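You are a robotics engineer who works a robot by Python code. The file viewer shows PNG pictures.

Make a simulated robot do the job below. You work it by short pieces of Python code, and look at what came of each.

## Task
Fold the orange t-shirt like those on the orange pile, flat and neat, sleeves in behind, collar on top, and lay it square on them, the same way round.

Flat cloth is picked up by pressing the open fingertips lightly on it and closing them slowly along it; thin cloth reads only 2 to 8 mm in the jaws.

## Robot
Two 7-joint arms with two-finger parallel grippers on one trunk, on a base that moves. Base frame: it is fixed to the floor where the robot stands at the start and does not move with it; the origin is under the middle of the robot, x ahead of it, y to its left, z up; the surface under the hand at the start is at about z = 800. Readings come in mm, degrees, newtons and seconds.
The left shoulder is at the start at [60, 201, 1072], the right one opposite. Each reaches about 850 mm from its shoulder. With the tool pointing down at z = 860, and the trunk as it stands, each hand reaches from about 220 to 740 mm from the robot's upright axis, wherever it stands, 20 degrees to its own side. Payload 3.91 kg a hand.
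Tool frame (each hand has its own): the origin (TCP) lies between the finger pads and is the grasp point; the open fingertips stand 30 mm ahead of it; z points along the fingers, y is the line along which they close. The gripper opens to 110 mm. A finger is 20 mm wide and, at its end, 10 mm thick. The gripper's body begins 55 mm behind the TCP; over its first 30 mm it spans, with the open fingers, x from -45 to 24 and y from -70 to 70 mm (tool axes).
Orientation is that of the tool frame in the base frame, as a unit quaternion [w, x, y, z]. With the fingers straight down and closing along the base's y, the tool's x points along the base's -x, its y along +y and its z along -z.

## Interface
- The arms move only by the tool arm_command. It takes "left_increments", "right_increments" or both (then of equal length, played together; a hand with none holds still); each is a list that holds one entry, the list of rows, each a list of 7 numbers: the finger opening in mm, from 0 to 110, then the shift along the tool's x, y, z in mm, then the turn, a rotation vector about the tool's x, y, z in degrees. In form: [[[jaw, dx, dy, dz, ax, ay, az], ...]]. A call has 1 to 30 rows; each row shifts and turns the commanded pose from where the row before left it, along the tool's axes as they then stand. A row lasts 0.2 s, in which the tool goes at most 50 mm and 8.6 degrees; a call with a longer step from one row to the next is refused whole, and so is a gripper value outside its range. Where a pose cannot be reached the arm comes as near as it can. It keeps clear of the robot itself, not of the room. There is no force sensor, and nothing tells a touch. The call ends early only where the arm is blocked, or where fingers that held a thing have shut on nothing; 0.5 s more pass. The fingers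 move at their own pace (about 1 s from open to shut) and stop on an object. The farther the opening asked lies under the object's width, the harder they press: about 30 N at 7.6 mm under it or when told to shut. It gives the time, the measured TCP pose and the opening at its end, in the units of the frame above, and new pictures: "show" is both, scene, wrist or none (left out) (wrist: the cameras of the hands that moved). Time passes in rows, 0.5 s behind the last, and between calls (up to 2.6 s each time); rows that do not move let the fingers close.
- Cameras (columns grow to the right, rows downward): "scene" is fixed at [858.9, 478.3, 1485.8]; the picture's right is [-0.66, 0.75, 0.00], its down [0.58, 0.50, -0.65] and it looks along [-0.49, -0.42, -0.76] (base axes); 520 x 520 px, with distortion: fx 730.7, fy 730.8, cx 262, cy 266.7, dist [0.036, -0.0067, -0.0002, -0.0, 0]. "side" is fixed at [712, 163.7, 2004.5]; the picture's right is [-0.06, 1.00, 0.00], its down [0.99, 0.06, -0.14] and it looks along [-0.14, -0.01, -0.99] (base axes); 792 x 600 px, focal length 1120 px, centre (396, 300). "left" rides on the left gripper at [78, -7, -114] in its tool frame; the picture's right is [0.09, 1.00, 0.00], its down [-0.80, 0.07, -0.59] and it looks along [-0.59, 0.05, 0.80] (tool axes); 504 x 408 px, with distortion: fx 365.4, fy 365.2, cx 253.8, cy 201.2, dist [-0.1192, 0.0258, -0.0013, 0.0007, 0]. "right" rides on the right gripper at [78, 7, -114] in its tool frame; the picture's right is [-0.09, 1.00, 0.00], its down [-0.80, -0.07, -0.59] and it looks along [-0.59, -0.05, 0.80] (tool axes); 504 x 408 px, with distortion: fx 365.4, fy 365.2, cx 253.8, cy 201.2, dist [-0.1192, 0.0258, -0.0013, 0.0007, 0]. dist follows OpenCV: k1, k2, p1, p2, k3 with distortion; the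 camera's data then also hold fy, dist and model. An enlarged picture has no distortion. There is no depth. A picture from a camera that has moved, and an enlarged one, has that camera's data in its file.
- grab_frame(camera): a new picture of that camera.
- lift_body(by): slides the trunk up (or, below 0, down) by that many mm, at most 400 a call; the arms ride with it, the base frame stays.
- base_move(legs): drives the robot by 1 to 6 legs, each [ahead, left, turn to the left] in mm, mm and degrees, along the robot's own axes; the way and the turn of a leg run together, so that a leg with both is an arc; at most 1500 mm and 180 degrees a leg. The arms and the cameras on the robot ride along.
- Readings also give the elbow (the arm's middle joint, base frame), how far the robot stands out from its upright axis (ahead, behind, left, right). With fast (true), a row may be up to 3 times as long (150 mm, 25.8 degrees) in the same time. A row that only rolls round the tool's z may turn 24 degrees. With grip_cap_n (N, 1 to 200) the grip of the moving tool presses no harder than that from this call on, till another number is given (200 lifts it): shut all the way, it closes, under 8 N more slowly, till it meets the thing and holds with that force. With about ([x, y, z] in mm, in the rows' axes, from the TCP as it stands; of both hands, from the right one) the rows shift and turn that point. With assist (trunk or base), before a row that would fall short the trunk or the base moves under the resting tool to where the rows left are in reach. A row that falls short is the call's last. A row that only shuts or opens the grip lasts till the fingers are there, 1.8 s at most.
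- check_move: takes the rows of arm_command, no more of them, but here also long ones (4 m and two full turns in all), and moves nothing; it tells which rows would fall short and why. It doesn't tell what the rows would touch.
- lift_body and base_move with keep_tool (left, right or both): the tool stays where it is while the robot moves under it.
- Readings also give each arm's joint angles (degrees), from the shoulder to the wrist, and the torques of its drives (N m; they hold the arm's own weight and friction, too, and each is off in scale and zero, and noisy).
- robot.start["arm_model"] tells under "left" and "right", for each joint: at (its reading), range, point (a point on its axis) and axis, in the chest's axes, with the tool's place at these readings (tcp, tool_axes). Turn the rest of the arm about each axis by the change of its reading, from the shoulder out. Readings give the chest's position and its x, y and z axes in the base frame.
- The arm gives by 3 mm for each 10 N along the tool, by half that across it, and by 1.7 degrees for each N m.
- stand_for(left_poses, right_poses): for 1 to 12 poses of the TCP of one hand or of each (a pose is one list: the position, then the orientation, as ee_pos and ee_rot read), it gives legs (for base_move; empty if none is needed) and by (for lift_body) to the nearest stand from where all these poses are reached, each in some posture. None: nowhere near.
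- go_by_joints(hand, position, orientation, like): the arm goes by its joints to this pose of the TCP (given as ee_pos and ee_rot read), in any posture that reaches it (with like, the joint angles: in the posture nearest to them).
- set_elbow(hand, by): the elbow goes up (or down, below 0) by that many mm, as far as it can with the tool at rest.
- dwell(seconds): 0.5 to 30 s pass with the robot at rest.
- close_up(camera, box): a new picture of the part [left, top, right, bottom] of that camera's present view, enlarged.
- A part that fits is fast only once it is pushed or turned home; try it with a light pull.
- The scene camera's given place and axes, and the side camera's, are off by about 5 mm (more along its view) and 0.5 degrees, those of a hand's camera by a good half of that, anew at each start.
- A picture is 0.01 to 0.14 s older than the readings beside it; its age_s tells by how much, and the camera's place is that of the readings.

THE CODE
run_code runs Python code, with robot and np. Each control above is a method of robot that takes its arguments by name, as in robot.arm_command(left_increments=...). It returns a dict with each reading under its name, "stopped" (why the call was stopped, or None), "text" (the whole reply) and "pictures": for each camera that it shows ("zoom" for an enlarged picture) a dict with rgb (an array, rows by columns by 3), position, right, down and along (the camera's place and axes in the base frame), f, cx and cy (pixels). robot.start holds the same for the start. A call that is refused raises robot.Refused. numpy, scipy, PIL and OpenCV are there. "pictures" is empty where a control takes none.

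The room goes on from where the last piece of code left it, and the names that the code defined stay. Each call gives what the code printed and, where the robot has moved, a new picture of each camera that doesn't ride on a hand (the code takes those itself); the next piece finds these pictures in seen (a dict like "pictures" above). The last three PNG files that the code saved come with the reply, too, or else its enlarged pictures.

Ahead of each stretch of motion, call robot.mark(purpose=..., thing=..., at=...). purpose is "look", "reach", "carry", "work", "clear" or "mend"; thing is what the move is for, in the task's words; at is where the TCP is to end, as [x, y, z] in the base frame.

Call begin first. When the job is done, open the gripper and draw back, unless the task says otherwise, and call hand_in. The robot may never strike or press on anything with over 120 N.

Request:
begin()

```text
The code runs in /workdir/runs/start0.
time: 0.0
left_ee_pos: [364.6, 256.0, 1093.0]
left_ee_rot: [0.001, 0.003, 1.0, 0.0]
left_width: 110.0
left_joint angles: [-4.4, 1.7, 0.7, 108.3, -21.1, 72.8, 11.6]
left_joint torques: [-2.48, -8.36, 2.71, -4.48, 0.06, -0.05, 0.07]
left_elbow: [70.1, 317.0, 1390.0]
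right_ee_pos: [444.9, -22.6, 1049.7]
right_ee_rot: [0.0, 0.0, 1.0, 0.0]
right_width: 110.0
right_joint angles: [-26.9, 33.5, 5.9, 89.9, -21.6, 69.2, 42.1]
right_joint torques: [-6.39, -17.19, 2.03, -4.45, -0.01, -0.09, 0.05]
right_elbow: [227.0, -219.0, 1366.0]
trunk travel left (down, up): [-516.0, 74.0]
robot x, y, heading: [-2.9, 0.3, -0.1]
stands out: [500.0, 290.0, 380.0, 300.0]
chest position: [1.6, 0.6, 1072.2]
chest axes: [[1.0, 0.0, -0.0015], [0.0, 1.0, -0.0006], [0.0015, 0.0006, 1.0]]
at 0 s; pictures: scene, side
```

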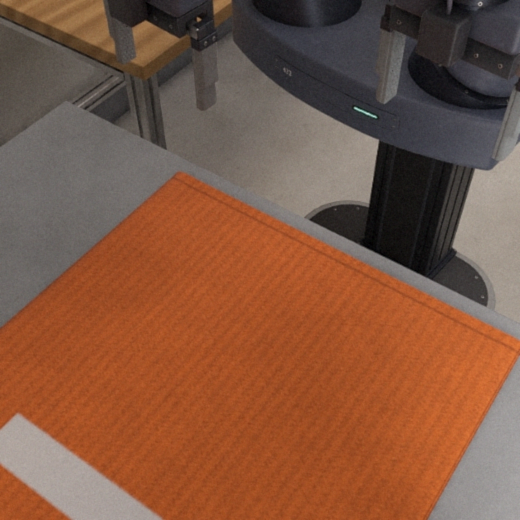

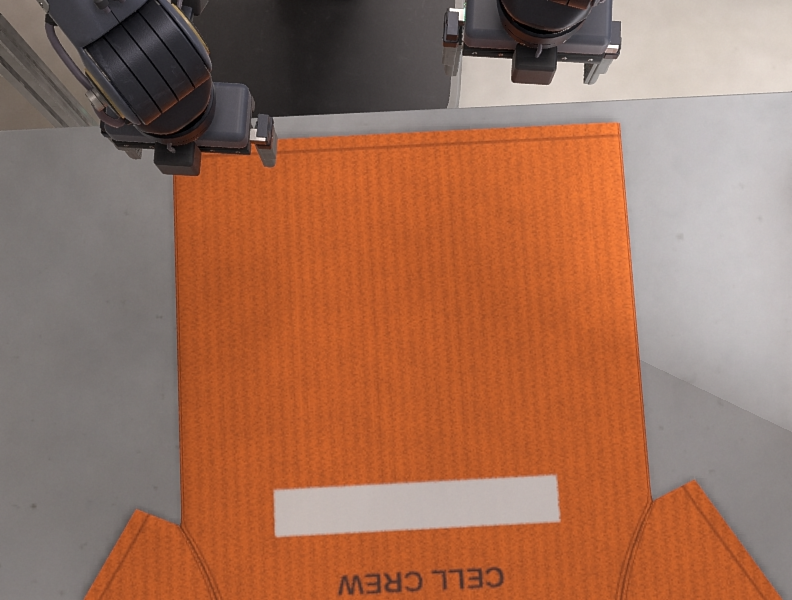

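```python
import numpy as np, json
from PIL import Image
print(robot.start.keys())
for k,v in robot.start.items():
    if k not in('pictures',): print(k, v)
for c in ['left','right']:
    r=robot.grab_frame(camera=c)
    p=r['pictures'][c]
    print({k:v for k,v in p.items() if k!='rgb'})
    Image.fromarray(p['rgb']).resize((1008,816),Image.LANCZOS).save(f'{c}0.png')
```

```text
dict_keys(['stopped', 'text', 'time', 'left_ee_pos', 'left_ee_rot', 'left_width', 'left_joint angles', 'left_joint torques', 'left_elbow', 'right_ee_pos', 'right_ee_rot', 'right_width', 'right_joint angles', 'right_joint torques', 'right_elbow', 'trunk travel left (down, up)', 'robot x, y, heading', 'stands out', 'chest position', 'chest axes', 'pictures', 'arm_model'])
stopped None
text time: 0.0
left_ee_pos: [364.6, 256.0, 1093.0]
left_ee_rot: [0.001, 0.003, 1.0, 0.0]
left_width: 110.0
left_joint angles: [-4.4, 1.7, 0.7, 108.3, -21.1, 72.8, 11.6]
left_joint torques: [-2.48, -8.36, 2.71, -4.48, 0.06, -0.05, 0.07]
left_elbow: [70.1, 317.0, 1390.0]
right_ee_pos: [444.9, -22.6, 1049.7]
right_ee_rot: [0.0, 0.0, 1.0, 0.0]
right_width: 110.0
right_joint angles: [-26.9, 33.5, 5.9, 89.9, -21.6, 69.2, 42.1]
right_joint torques: [-6.39, -17.19, 2.03, -4.45, -0.01, -0.09, 0.05]
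right_elbow: [227.0, -219.0, 1366.0]
trunk travel left (down, up): [-516.0, 74.0]
robot x, y, heading: [-2.9, 0.3, -0.1]
stands out: [500.0, 290.0, 380.0, 300.0]
chest position: [1.6, 0.6, 1072.2]
chest axes: [[1.0, 0.0, -0.0015], [0.0, 1.0, -0.0006], [0.0015, 0.0006, 1.0]]
time 0.0
left_ee_pos [364.6, 256.0, 1093.0]
left_ee_rot [0.001, 0.003, 1.0, 0.0]
left_width 110.0
left_joint angles [-4.4, 1.7, 0.7, 108.3, -21.1, 72.8, 11.6]
left_joint torques [-2.48, -8.36, 2.71, -4.48, 0.06, -0.05, 0.07]
left_elbow [70.1, 317.0, 1390.0]
right_ee_pos [444.9, -22.6, 1049.7]
right_ee_rot [0.0, 0.0, 1.0, 0.0]
right_width 110.0
right_joint angles [-26.9, 33.5, 5.9, 89.9, -21.6, 69.2, 42.1]
right_joint torques [-6.39, -17.19, 2.03, -4.45, -0.01, -0.09, 0.05]
right_elbow [227.0, -219.0, 1366.0]
trunk travel left (down, up) [-516.0, 74.0]
robot x, y, heading [-2.9, 0.3, -0.1]
stands out [500.0, 290.0, 380.0, 300.0]
chest position [1.6, 0.6, 1072.2]
chest axes [[1.0, 0.0, -0.0015], [0.0, 1.0, -0.0006], [0.0015, 0.0006, 1.0]]
arm_model {'left': {'at': [-4.44, 1.74, 0.73, 108.25, -21.06, 72.85, 11.65], 'range': [[-129.0, 129.0], [-84.0, 118.0], [-147.0, 147.0], [2.0, 152.0], [-164.0, 164.0], [-115.0, 115.0], [-172.0, 172.0]], 'point': [[58.6, 145.7, -150.8], [58.4, 200.8, 0.4], [61.3, 235.3, 95.7], [68.1, 315.7, 318.1], [161.6, 296.1, 289.1], [360.2, 254.3, 227.4], [360.6, 254.5, 157.4]], 'axis': [[-0.0014, 0.3424, 0.9396], [0.078, 0.9367, -0.3412], [-0.0288, -0.34, -0.94], [0.0906, 0.9356, -0.3412], [-0.9364, 0.1967, 0.2907], [0.2065, 0.9785, 0.0029], [-0.0049, -0.0019, 1.0]], 'slides': [False, False, False, False, False, False, False], 'tcp': [361.2, 254.7, 22.4], 'tool_axes': [[-1.0, 0.0047, -0.0049], [0.0047, 1.0, 0.0019], [0.0049, 0.0019, -1.0]]}, 'right': {'at': [-26.89, 33.53, 5.9, 89.85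, -21.63, 69.24, 42.09], 'range': [[-129.0, 129.0], [-84.0, 118.0], [-147.0, 147.0], [2.0, 152.0], [-164.0, 164.0], [-115.0, 115.0], [-172.0, 172.0]], 'point': [[58.6, -146.7, -151.0], [58.4, -202.0, 0.2], [108.2, -207.2, 88.4], [224.4, -219.5, 294.1], [293.8, -156.9, 258.9], [441.2, -23.9, 184.1], [441.4, -23.9, 114.1]], 'axis': [[0.0014, 0.3434, -0.9392], [-0.4527, 0.8376, 0.3056], [0.4914, -0.0516, 0.8694], [-0.5268, 0.7773, 0.3439], [0.6949, 0.6268, -0.3526], [-0.6702, 0.7422, -0.0012], [0.0022, 0.0005, -1.0]], 'slides': [False, False, False, False, False, False, False], 'tcp': [441.7, -23.8, -20.9], 'tool_axes': [[-1.0, 0.0001, -0.0022], [0.0001, 1.0, 0.0005], [0.0022, 0.0005, -1.0]]}}
{'position': array([ 286.4,  250.3, 1206.3]), 'right': array([-8.410e-02,  9.964e-01,  5.000e-04]), 'down': array([0.7996, 0.0672, 0.5969]), 'along': array([ 0.5948,  0.0506, -0.8023]), 'f': 365.4, 'cx': 253.8, 'cy': 201.2, 'fy': 365.2, 'dist': array([-0.1192,  0.0258, -0.0013,  0.0007,  0.    ]), 'model': 'radial', 'age_s': 0.041}
{'position': array([ 368. ,  -15.9, 1163.1]), 'right': array([ 8.750e-02,  9.962e-01, -5.000e-04]), 'down': array([ 0.8009, -0.0701,  0.5947]), 'along': array([ 0.5924, -0.0524, -0.804 ]), 'f': 365.4, 'cx': 253.8, 'cy': 201.2, 'fy': 365.2, 'dist': array([-0.1192,  0.0258, -0.0013,  0.0007,  0.    ]), 'model': 'radial', 'age_s': 0.037}
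at 0 s; pictures: left0.png, right0.png
```

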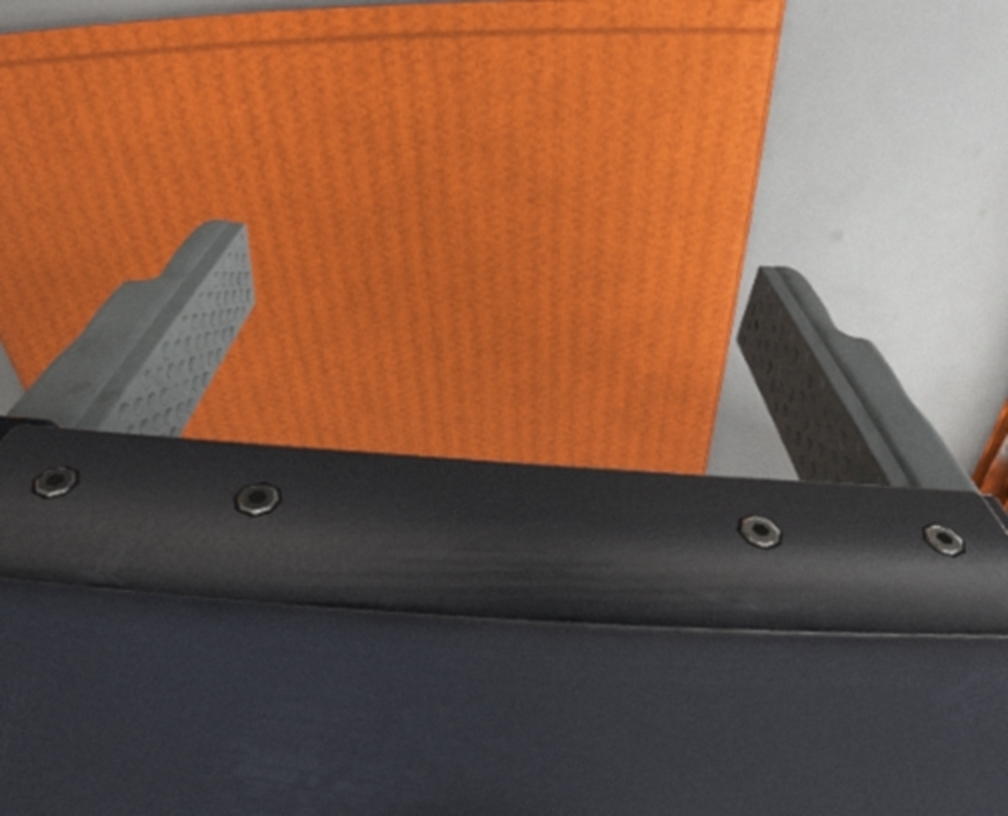

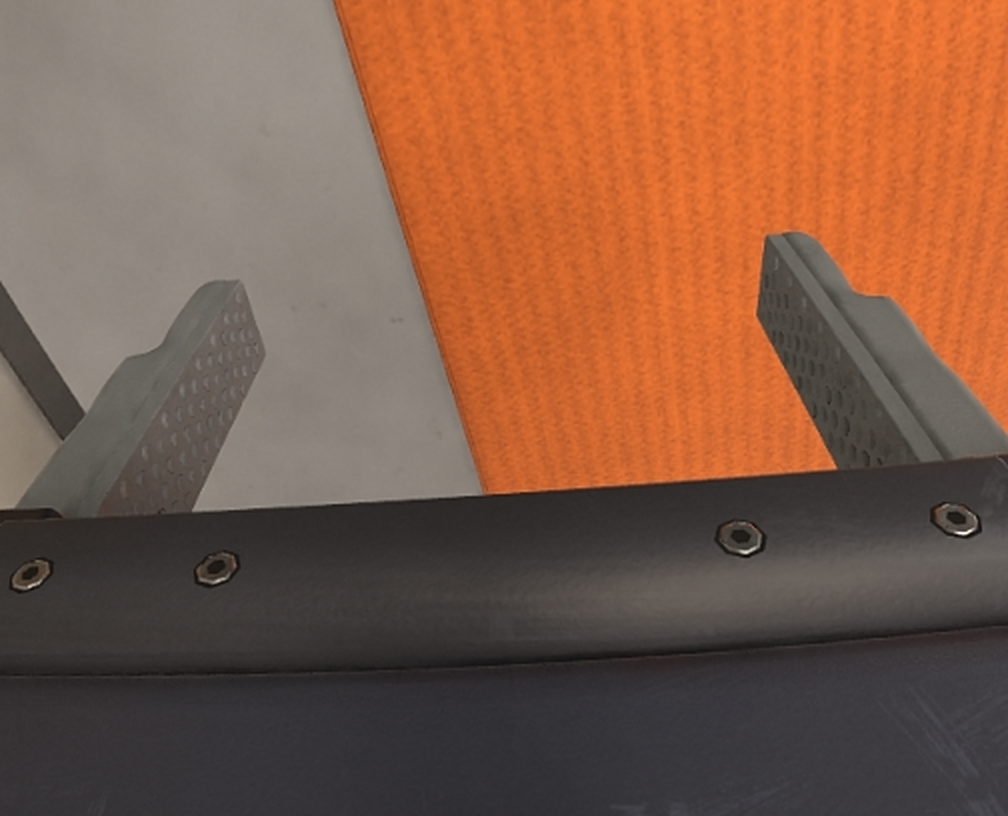

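```python
import cv2
from scipy.spatial.transform import Rotation as Rot
def K_of(p):
    return np.array([[p['f'],0,p['cx']],[0,p.get('fy',p['f']),p['cy']],[0,0,1.]])
def dist_of(p):
    d=p.get('dist',None)
    return np.zeros(5) if d is None else np.array(d,float)
def ray(p,u,v):
    n=cv2.undistortPoints(np.array([[[u,v]]],float),K_of(p),dist_of(p))[0,0]
    return n[0]*np.array(p['right'])+n[1]*np.array(p['down'])+np.array(p['along'])
def bp(p,u,v,z=800):
    d=ray(p,u,v);o=np.array(p['position'],float)
    return o+d*(z-o[2])/d[2]
def proj(p,P):
    P=np.asarray(P,float).reshape(-1,3)-np.array(p['position'],float)
    c=np.stack([P@np.array(p['right']),P@np.array(p['down']),P@np.array(p['along'])],1)
    x=c[:,0]/c[:,2];y=c[:,1]/c[:,2];r2=x*x+y*y
    k1,k2,p1,p2,k3=dist_of(p)
    f=1+k1*r2+k2*r2**2+k3*r2**3
    xd=x*f+2*p1*x*y+p2*(r2+2*x*x);yd=y*f+p1*(r2+2*y*y)+2*p2*x*y
    K=K_of(p)
    uv=np.stack([K[0,0]*xd+K[0,2],K[1,1]*yd+K[1,2]],1)
    uv[(c[:,2]<=1)|(r2>1.6)]=-1e4
    return uv
def ortho(p,x0,x1,y0,y1,z=800,s=1.0,grid=50):
    # picture: up = +x, left=+y
    xs=np.arange(x1,x0,-1/s);ys=np.arange(y1,y0,-1/s)
    X,Y=np.meshgrid(xs,ys,indexing='ij')
    uv=proj(p,np.stack([X.ravel(),Y.ravel(),np.full(X.size,z)],1)).astype(np.float32)
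    im=cv2.remap(np.ascontiguousarray(p['rgb']),uv[:,0].reshape(X.shape),uv[:,1].reshape(X.shape),cv2.INTER_CUBIC)
    if grid:
        ov=im.copy()
        for x in range(int(np.ceil(x0/grid))*grid,int(x1)+1,grid):
            r=int(round((x1-x)*s));cv2.line(ov,(0,r),(im.shape[1],r),(0,255,255),1)
        for y in range(int(np.ceil(y0/grid))*grid,int(y1)+1,grid):
            c=int(round((y1-y)*s));cv2.line(ov,(c,0),(c,im.shape[0]),(0,255,255),1)
        im=cv2.addWeighted(im,.72,ov,.28,0)
        for x in range(int(np.ceil(x0/grid))*grid,int(x1)+1,grid):
            cv2.putText(im,str(x),(2,int((x1-x)*s)-2),0,.4,(255,255,255),1)
        for y in range(int(np.ceil(y0/grid))*grid,int(y1)+1,grid):
            cv2.putText(im,str(y),(int((y1-y)*s)+2,12),0,.4,(255,255,255),1)
    return im
def save(im,n): Image.fromarray(im).save(n)
S0=robot.start['pictures']
print({k:v for k,v in S0['side'].items() if k!='rgb'})
for uv in [(620,123),(175,160),(183,522),(651,502),(694,481),(137,510),(274,490),(556,475),(560,521),(275,536),(0,131),(791,92)]:
    print(uv,bp(S0['side'],*uv).round(1))
for uv in [(179,171),(519,341),(20,413),(72,101)]:
    print(uv,bp(S0['scene'],*uv).round(1))
save(ortho(S0['side'],200,1100,-400,700),'a.png')
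save(ortho(S0['scene'],200,1100,-400,700),'b.png')
```

```text
{'position': array([ 712. ,  163.7, 2004.5]), 'right': array([-0.0587,  0.9983,  0.    ]), 'down': array([ 0.9881,  0.0581, -0.1422]), 'along': array([-0.142 , -0.0083, -0.9898]), 'f': 1119.6, 'cx': 396.0, 'cy': 300.0, 'age_s': 0.035}
(620, 123) [326.  390.6 800. ]
(175, 160) [397.3 -99.8 800. ]
(183, 522) [789.  -57.2 800. ]
(651, 502) [739.2 436.  800. ]
(694, 481) [714.5 481.  800. ]
(137, 510) [ 779.4 -106.9  800. ]
(274, 490) [750.1  36.3 800. ]
(556, 475) [716.8 334.4 800. ]
(560, 521) [764.6 340.5 800. ]
(275, 536) [797.8  40.9 800. ]
(0, 131) [ 375.7 -296.7  800. ]
(791, 92) [279.1 580.2 800. ]
(179, 171) [ 367.6 -103.   800. ]
(519, 341) [314.5 387.2 800. ]
(20, 413) [740.   38.1 800. ]
(72, 101) [ 364.5 -335.2  800. ]
at 0 s; pictures: a.png, b.png
```

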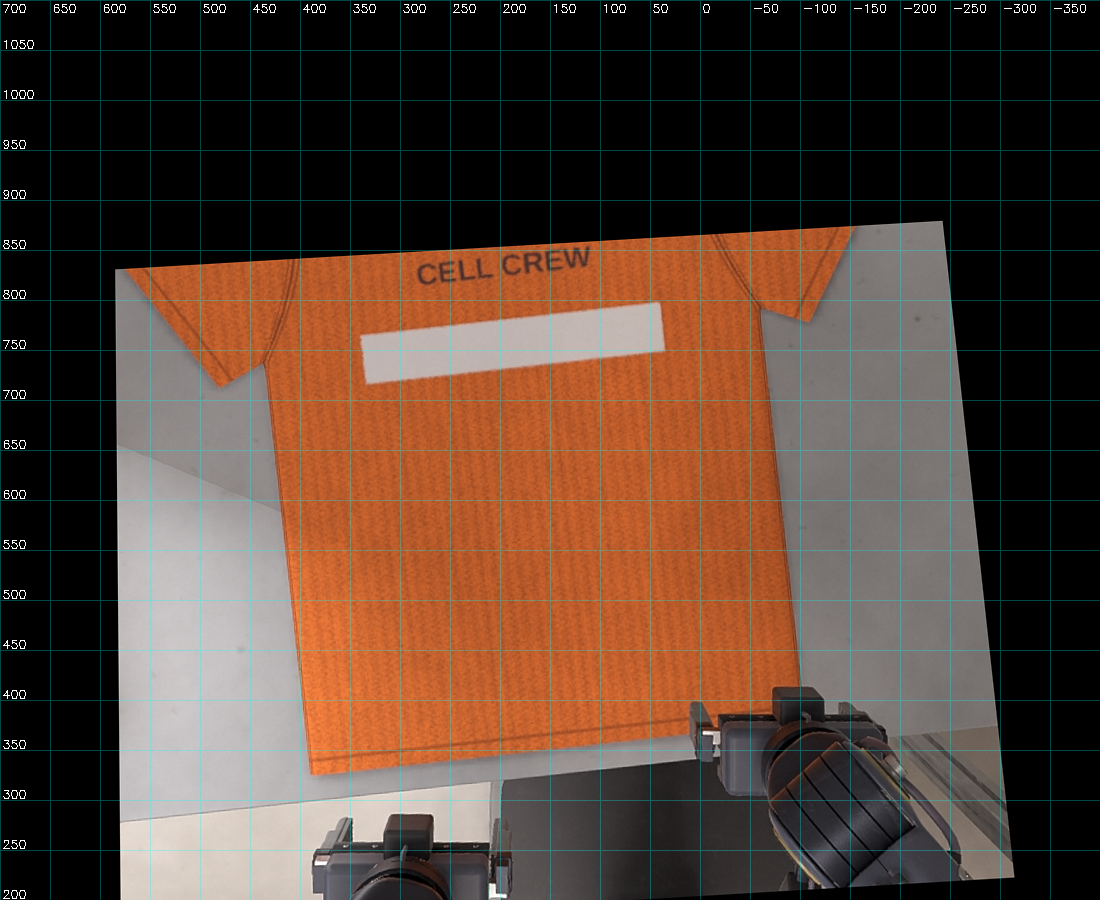

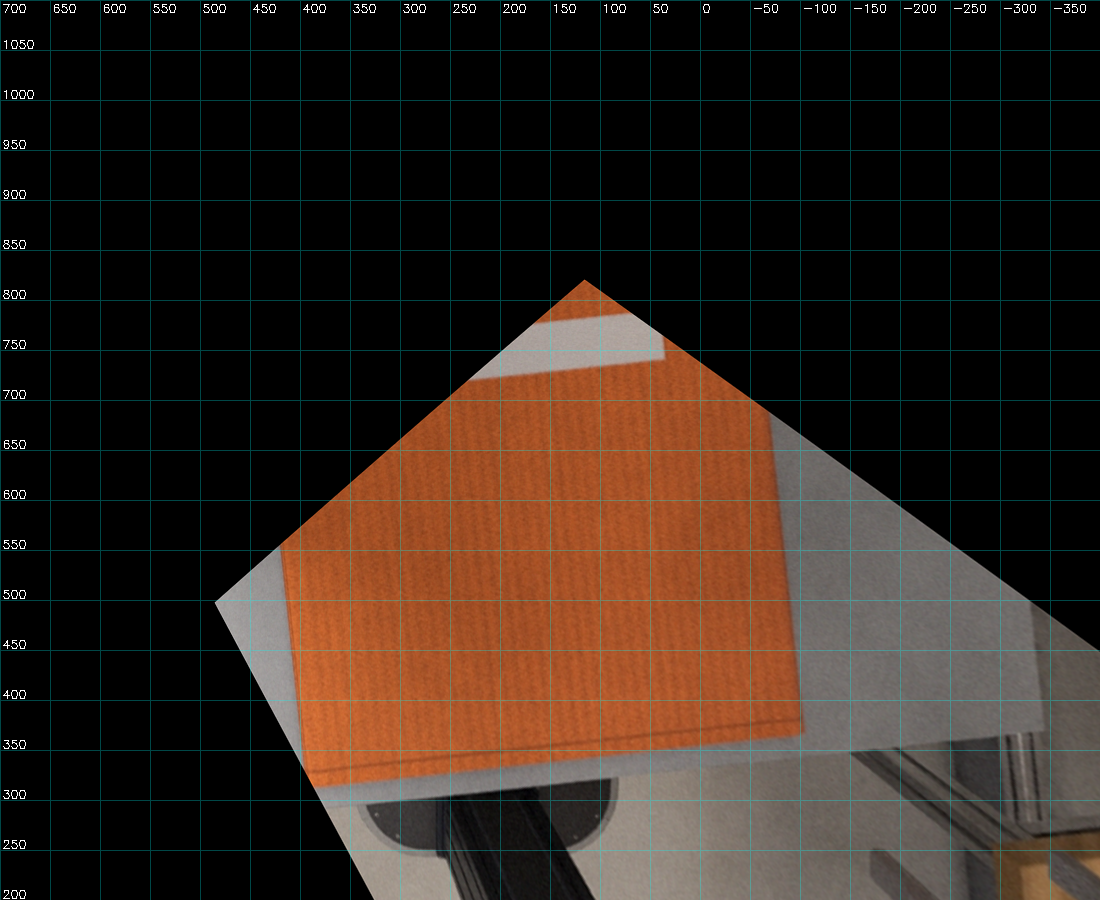

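```python
from scipy.spatial.transform import Slerp
R0=np.diag([-1.,1,-1])
def q2R(q): return Rot.from_quat([q[1],q[2],q[3],q[0]]).as_matrix()
def R2q(R):
    q=Rot.from_matrix(R).as_quat(); return [q[3],q[0],q[1],q[2]]
def ori(yaw=0,tilt=0,roll=0):
    # yaw about Z; tilt: fingers lean forward; roll: fingers lean to the left (both after the yaw)
    return (Rot.from_euler('z',yaw,degrees=True)*Rot.from_euler('x',roll,degrees=True)*Rot.from_euler('y',-tilt,degrees=True)).as_matrix()@R0
last=dict(robot.start)
cmd={h:[np.array(last[h+'_ee_pos']),q2R(last[h+'_ee_rot']),110.] for h in('left','right')}
def sync(h=None):
    for k in ([h] if h else ['left','right']):
        cmd[k][0]=np.array(last[k+'_ee_pos']);cmd[k][1]=q2R(last[k+'_ee_rot'])
def rows_from(start,poses):
    p,R,_=start;rows=[]
    for (p2,R2,j) in poses:
        d=R.T@(np.array(p2)-p);a=Rot.from_matrix(R.T@R2).as_rotvec(degrees=True)
        rows.append([float(j)]+[float(x) for x in d]+[float(x) for x in a]);p,R=np.array(p2,float),R2
    return rows
def seg(a,b,n=None,v=40,w=7,ease=True):
    p,R,j=a;p2,R2,j2=b;p=np.array(p,float);p2=np.array(p2,float)
    ang=np.degrees(Rot.from_matrix(R.T@R2).magnitude())
    if n is None: n=max(1,int(np.ceil(max(np.linalg.norm(p2-p)/v,ang/w)*(1.25 if ease else 1))))
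    sl=Slerp([0,1],Rot.from_matrix([R,R2]));out=[]
    for i in range(1,n+1):
        t=i/n
        if ease: t=0.5*t+0.5*(3*t*t-2*t**3)
        out.append((p+(p2-p)*t,sl(t).as_matrix(),j2))
    return out
def nsteps(a,b,v=40,w=7):
    return len(seg(a,b,v=v,w=w))
def status(r):
    print('t',r['time'],'stopped',r['stopped'],'robot',r.get('robot x, y, heading'),'chest',r.get('chest position'))
    for h in('left','right'):
        print(' ',h,r[h+'_ee_pos'],'err',(np.array(r[h+'_ee_pos'])-cmd[h][0]).round(1),'ang %.1f'%np.degrees(Rot.from_matrix(cmd[h][1].T@q2R(r[h+'_ee_rot'])).magnitude()),'w',r[h+'_width'],'q',r[h+'_joint angles'],'elb',r[h+'_elbow'])
def pad(L,Rr):
    if L and Rr:
        n=max(len(L),len(Rr));L=L+[L[-1]]*(n-len(L));Rr=Rr+[Rr[-1]]*(n-len(Rr))
    return L,Rr
def check(L=None,Rr=None):
    L,Rr=pad(L,Rr);kw={}
    if L: kw['left_increments']=[rows_from(cmd['left'],L)]
    if Rr: kw['right_increments']=[rows_from(cmd['right'],Rr)]
    r=robot.check_move(**kw);print(r['text']);return r
def play(L=None,Rr=None,quiet=False,**k):
    global last
    L,Rr=pad(L,Rr);n=len(L or Rr)
    for i in range(0,n,30):
        kw={}
        if L: kw['left_increments']=[rows_from(cmd['left'],L[i:i+30])]
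        if Rr: kw['right_increments']=[rows_from(cmd['right'],Rr[i:i+30])]
        r=robot.arm_command(**kw,**k);last=r
        if L: cmd['left']=list(L[i:i+30][-1]);cmd['left'][0]=np.array(cmd['left'][0],float)
        if Rr: cmd['right']=list(Rr[i:i+30][-1]);cmd['right'][0]=np.array(cmd['right'][0],float)
        if r['stopped']:
            print('STOPPED',r['text']);status(r);sync();return r
    if not quiet: status(r)
    return r
def grab(c): return robot.grab_frame(camera=c)['pictures'][c]
def big(p,n,s=2): Image.fromarray(p['rgb']).resize((p['rgb'].shape[1]*s,p['rgb'].shape[0]*s),Image.LANCZOS).save(n)
gl=(np.array([380,440,1230.]),ori(50,20),110);gr=(np.array([480,10,1200.]),ori(15,17),110)
n=max(nsteps(cmd['left'],gl),nsteps(cmd['right'],gr))
L=seg(cmd['left'],gl,n);Rr=seg(cmd['right'],gr,n)
c=check(L,Rr);print(c.keys())
```

```text
every row is in reach
dict_keys(['stopped', 'text', 'every row is in reach', 'pictures'])
at 0 s; pictures: scene, side
```

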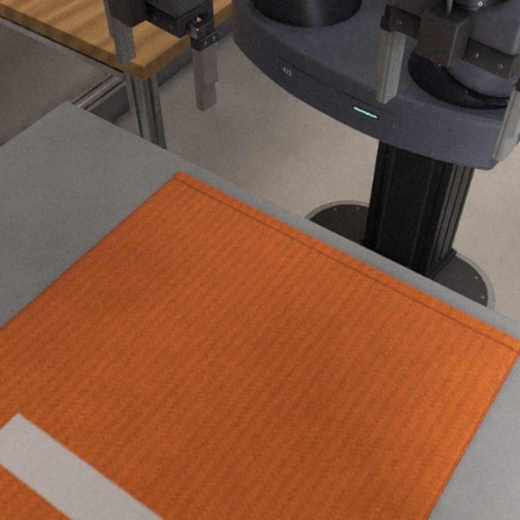

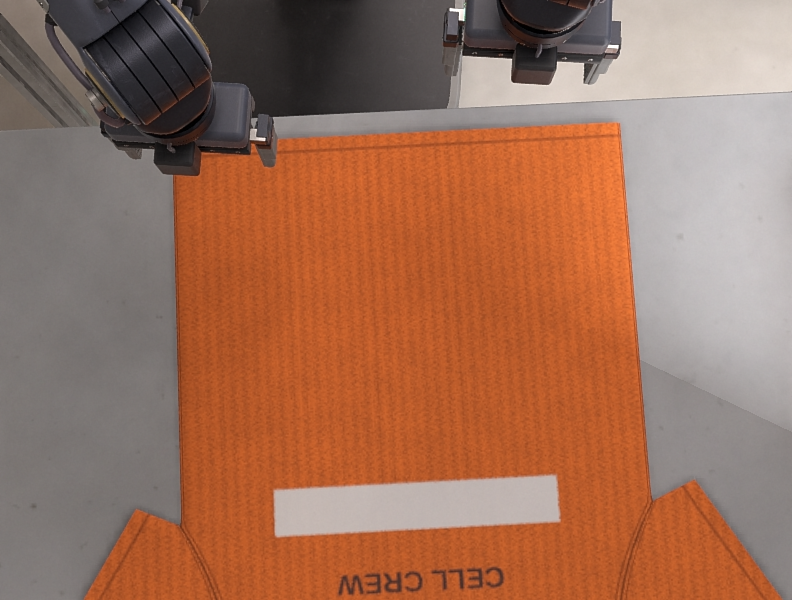

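```python
robot.mark(purpose='look',thing='orange pile and the collar of the t-shirt',at=[380,440,1230])
r=play(L,Rr)
PL1=grab('left');PR1=grab('right');big(PL1,'l.png');big(PR1,'r.png')
```

```text
t 3.2 stopped None robot [-2.9, 0.3, -0.1] chest [1.4, 0.8, 1072.2]
  left [378.1, 439.1, 1231.0] err [-1.9 -0.9  1. ] ang 0.2 w 110.0 q [4.5, -5.2, -5.4, 84.6, -32.5, 80.5, 37.5] elb [30.0, 315.0, 1389.0]
  right [479.3, 9.8, 1200.1] err [-0.7 -0.2  0.1] ang 0.3 w 110.0 q [-33.1, 28.2, 9.6, 73.2, -27.6, 77.7, 29.5] elb [194.0, -222.0, 1382.0]
at 3 s; pictures: scene, side, l.png, r.png
```

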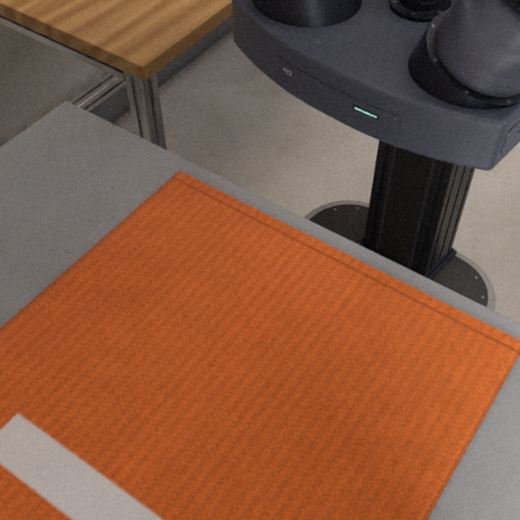

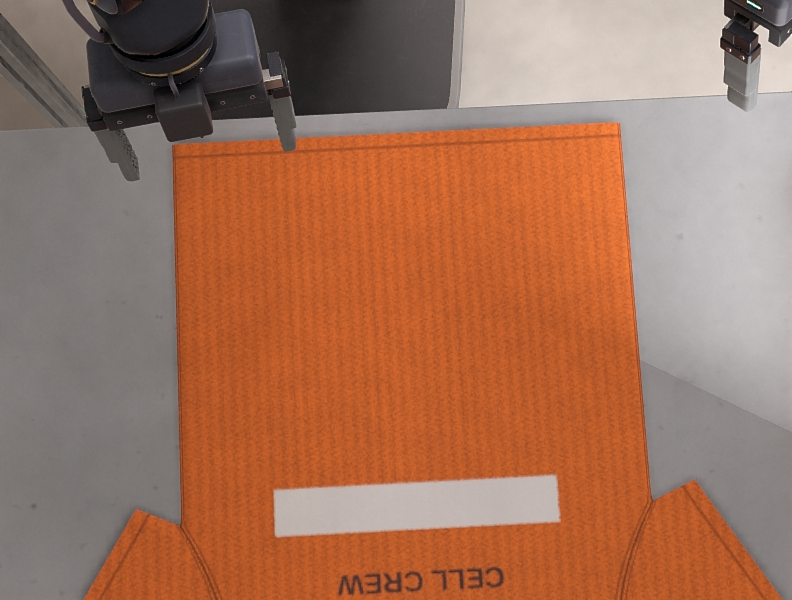

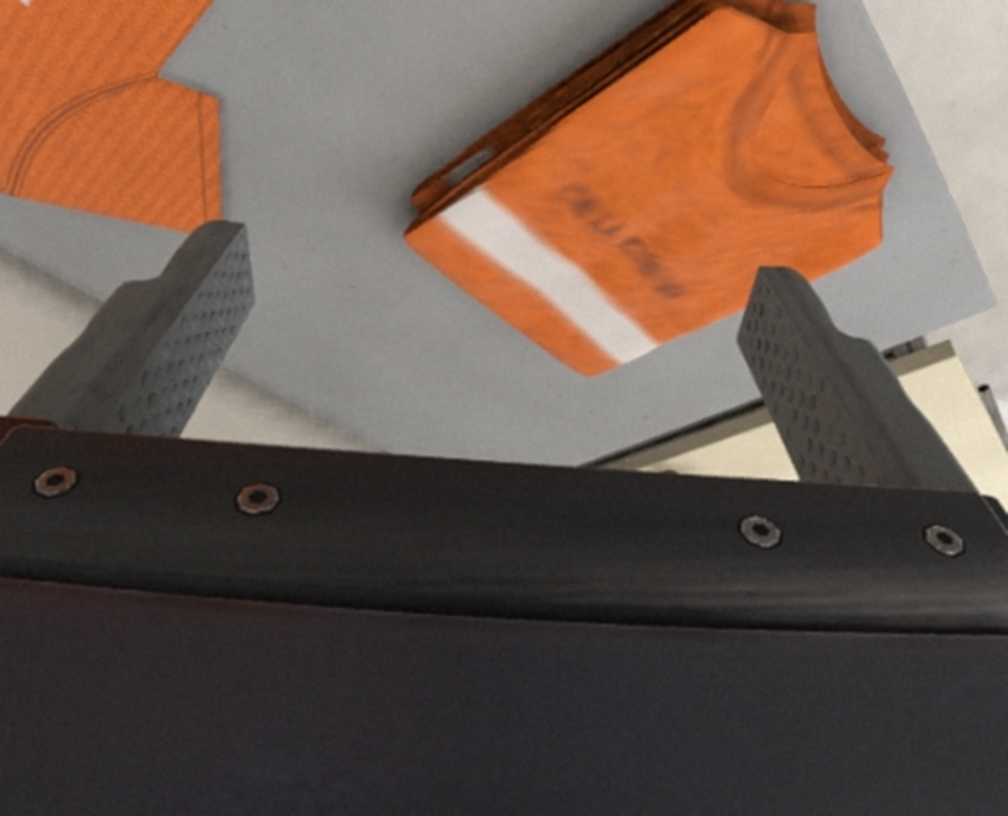

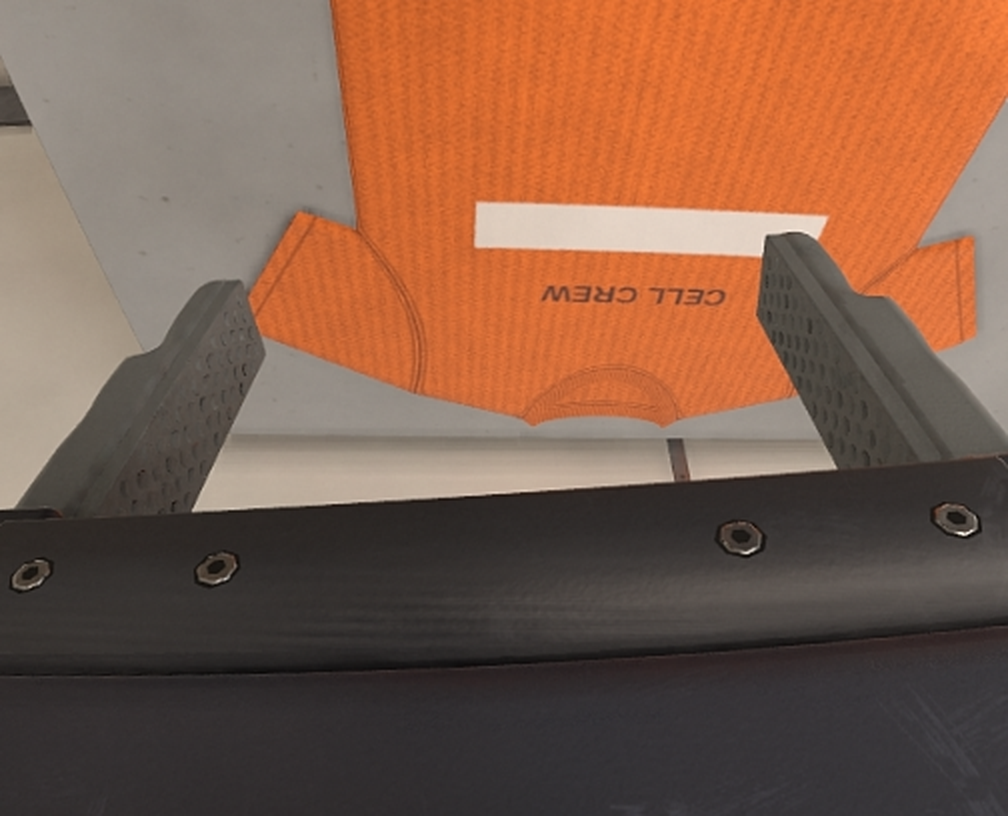

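```python
save(ortho(PL1,200,1150,300,1300,z=800),'a.png')
save(ortho(PR1,300,1150,-400,700,z=800),'b.png')
z=robot.close_up(camera='left',box=[190,0,460,200]);ZL=z['pictures']['zoom'];print({k:v for k,v in ZL.items() if k!='rgb'},ZL['rgb'].shape)
save(ZL['rgb'],'c.png')
```

```text
{'position': array([ 311.9,  349.4, 1311. ]), 'right': array([-0.8179,  0.5747, -0.0296]), 'down': array([0.2982, 0.4673, 0.8323]), 'along': array([ 0.4922,  0.6719, -0.5535]), 'f': 639.7, 'cx': 116.2, 'cy': 394.2, 'age_s': 0.032} (408, 504, 3)
at 3 s; pictures: a.png, b.png, c.png
```

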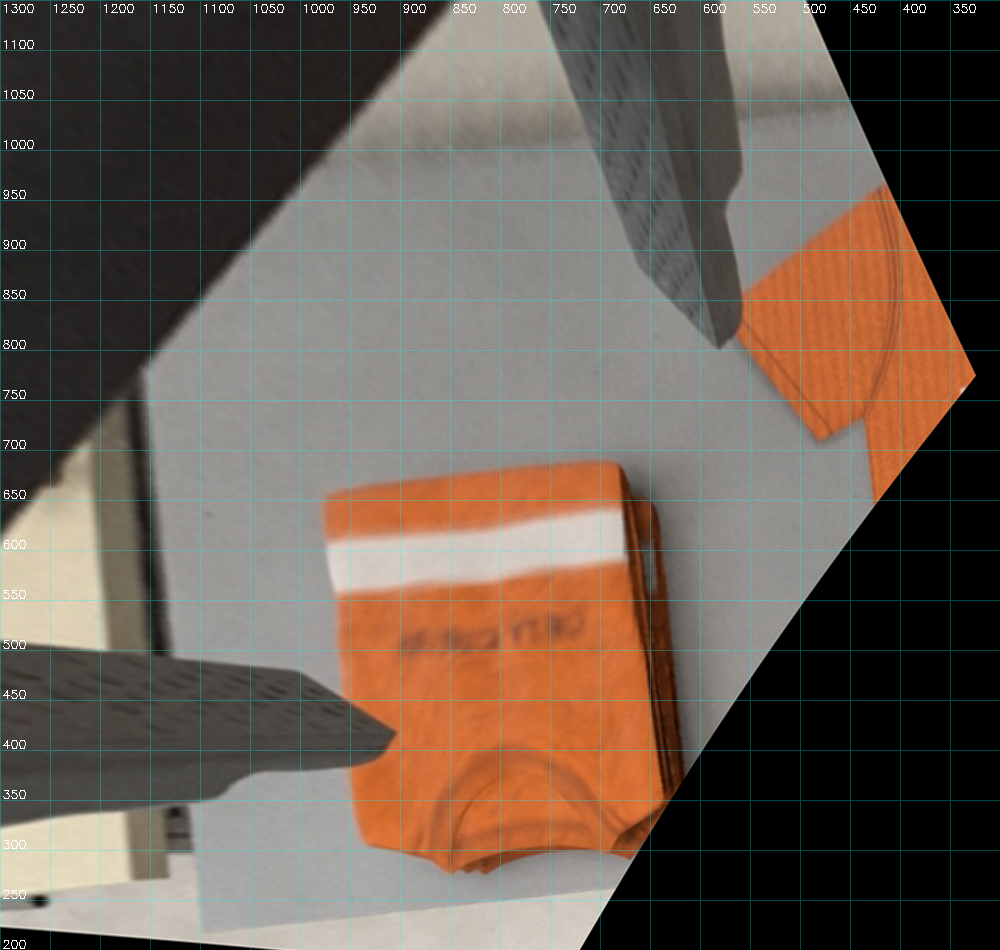

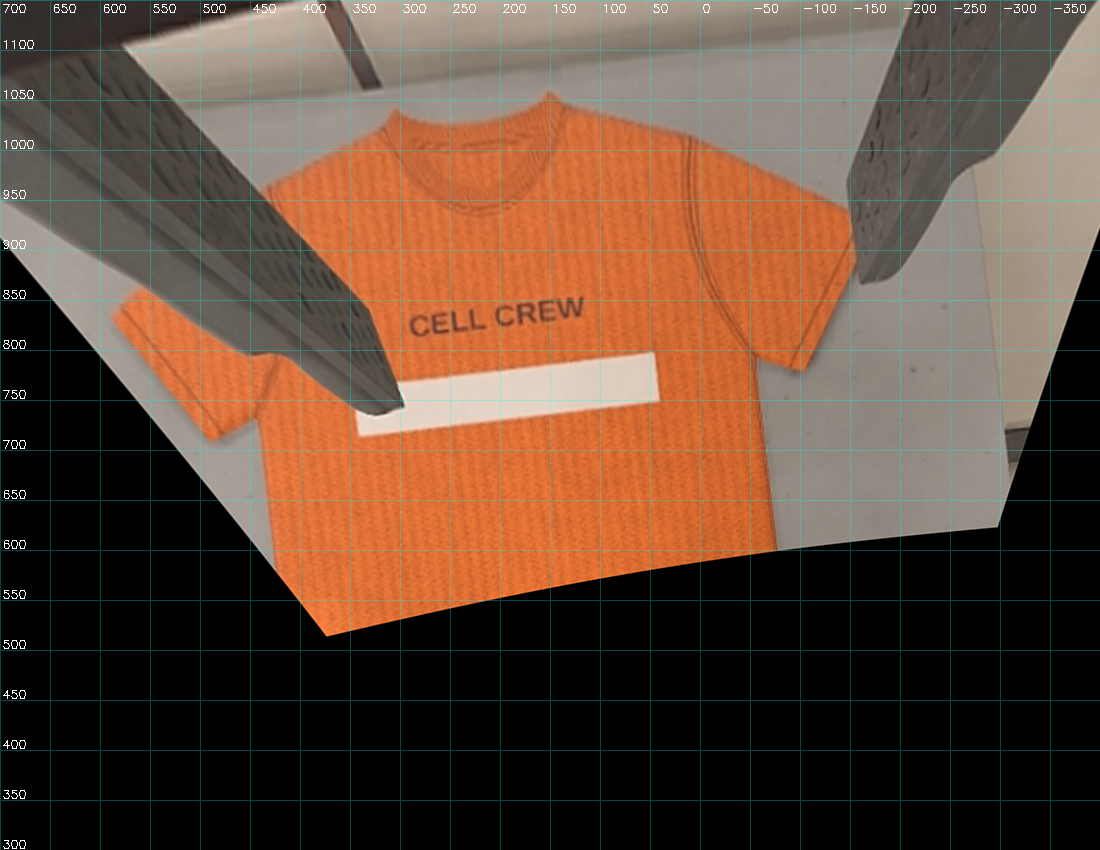

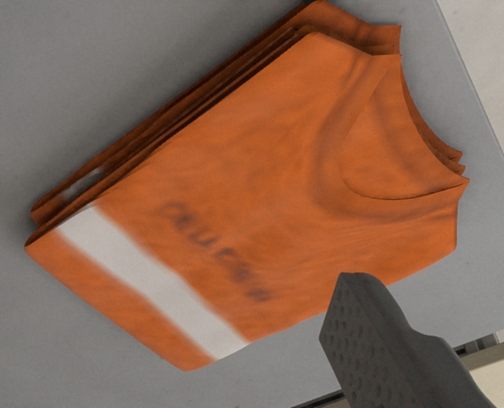

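```python
z=robot.close_up(camera='right',box=[250,160,360,230]);ZR=z['pictures']['zoom'];big(ZR,'a.png')
z=robot.close_up(camera='left',box=[350,0,460,115]);ZL2=z['pictures']['zoom'];big(ZL2,'b.png')
z=robot.close_up(camera='left',box=[195,40,315,150]);ZL3=z['pictures']['zoom'];big(ZL3,'c.png')
```

```text
at 3 s; pictures: a.png, b.png, c.png
```

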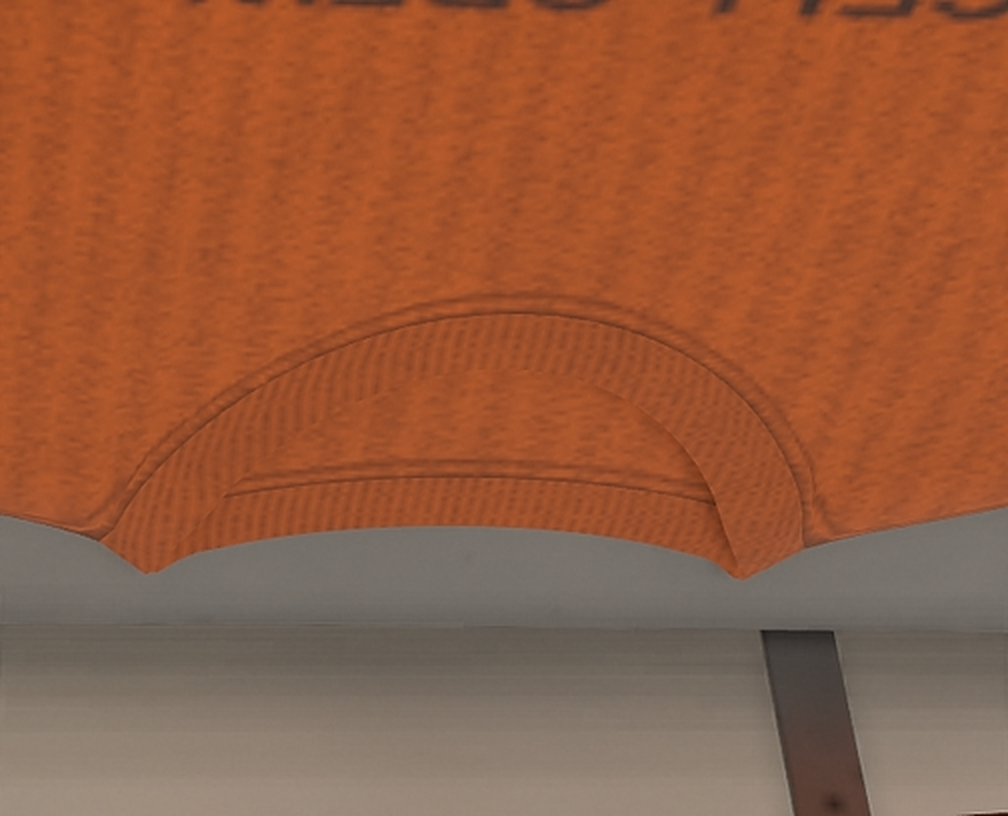

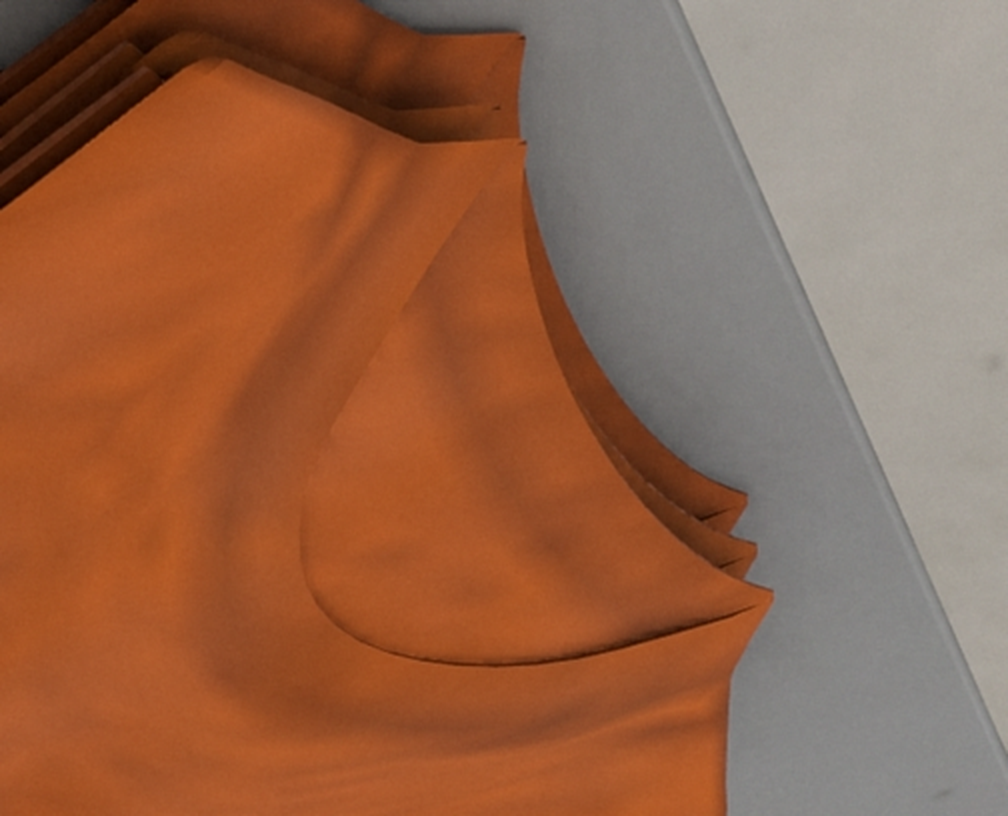

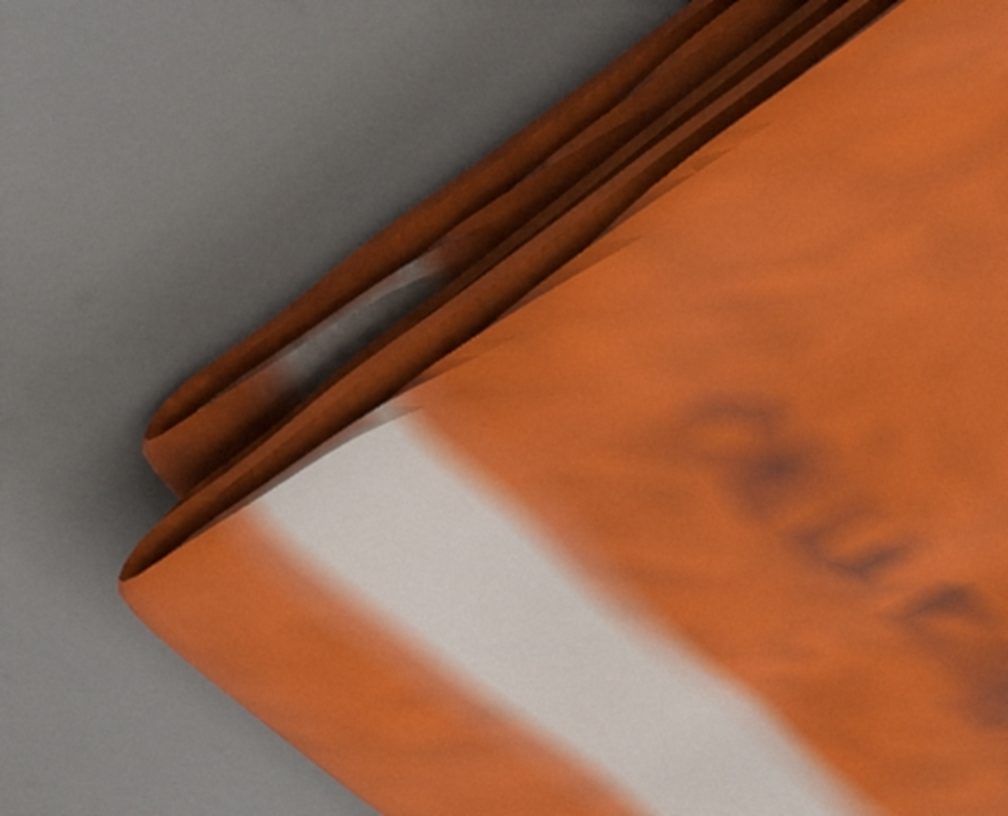

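```python
Ps=grab('scene');Pd=grab('side')
for uv in [(363,240),(430,276),(455,255),(305,218),(494,295),(380,142),(445,165)]:
    print(uv,[bp(Ps,*uv,z=z).round(0) for z in (0,200,300,400,850,900)])
print('chest bottom edge')
for uv in [(236,50),(270,85),(330,120),(380,141),(440,160),(495,169)]:
    print(uv,[bp(Ps,*uv,z=z).round(0) for z in (800,850,900)])
z=robot.close_up(camera='scene',box=[220,0,520,320]);big(z['pictures']['zoom'],'a.png')
z=robot.close_up(camera='side',box=[250,0,550,150]);save(z['pictures']['zoom']['rgb'],'b.png')
print(robot.stand_for(left_poses=[[340,290,830]+R2q(ori(6,0))],right_poses=[[990,360,830]+R2q(ori(6,0))])['text'])
print(robot.stand_for(left_poses=[[340,290,830]+R2q(ori(6,0))],right_poses=[[990,360,830]+R2q(ori(6,40))])['text'])
```

```text
(363, 240) [array([-341., -202.,    0.]), array([-180., -111.,  200.]), array([-99., -65., 300.]), array([-18., -19., 400.]), array([345., 187., 850.]), array([386., 210., 900.])]
(430, 276) [array([-353.,    6.,    0.]), array([-190.,   69.,  200.]), array([-108.,  101.,  300.]), array([-27., 133., 400.]), array([340., 276., 850.]), array([381., 292., 900.])]
(455, 255) [array([-460.,   16.,    0.]), array([-282.,   78.,  200.]), array([-193.,  110.,  300.]), array([-105.,  141.,  400.]), array([295., 281., 850.]), array([339., 296., 900.])]
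(305, 218) [array([-302., -375.,   -0.]), array([-146., -260.,  200.]), array([ -68., -203.,  300.]), array([  11., -145.,  400.]), array([362., 113., 850.]), array([401., 142., 900.])]
(494, 295) [array([-407.,  164.,    0.]), array([-237.,  206.,  200.]), array([-151.,  227.,  300.]), array([-66., 248., 400.]), array([317., 344., 850.]), array([360., 354., 900.])]
(380, 142) [array([-709., -405.,    0.]), array([-498., -286.,  200.]), array([-393., -227.,  300.]), array([-287., -167.,  400.]), array([188., 100., 850.]), array([241., 130., 900.])]
(445, 165) [array([-750., -197.,    0.]), array([-534., -106.,  200.]), array([-425.,  -60.,  300.]), array([-317.,  -15.,  400.]), array([170., 189., 850.]), array([224., 212., 900.])]
chest bottom edge
(236, 50) [array([ 102., -240.,  800.]), array([ 157., -187.,  850.]), array([ 212., -135.,  900.])]
(270, 85) [array([ 136., -136.,  800.]), array([189., -92., 850.]), array([242., -47., 900.])]
(330, 120) [array([143., -14., 800.]), array([195.,  22., 850.]), array([247.,  58., 900.])]
(380, 141) [array([133.,  69., 800.]), array([186.,  99., 850.]), array([239., 129., 900.])]
(440, 160) [array([112., 156., 800.]), array([166., 179., 850.]), array([221., 203., 900.])]
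(495, 169) [array([ 78., 223., 800.]), array([135., 242., 850.]), array([192., 260., 900.])]
legs: [[225.0, 450.0, 0.0], [0.0, 0.0, 60.0]]
by: -200.0
legs: [[225.0, 150.0, 0.0], [0.0, 0.0, 60.0]]
by: -200.0
at 3 s; pictures: scene, side, a.png, b.png
```

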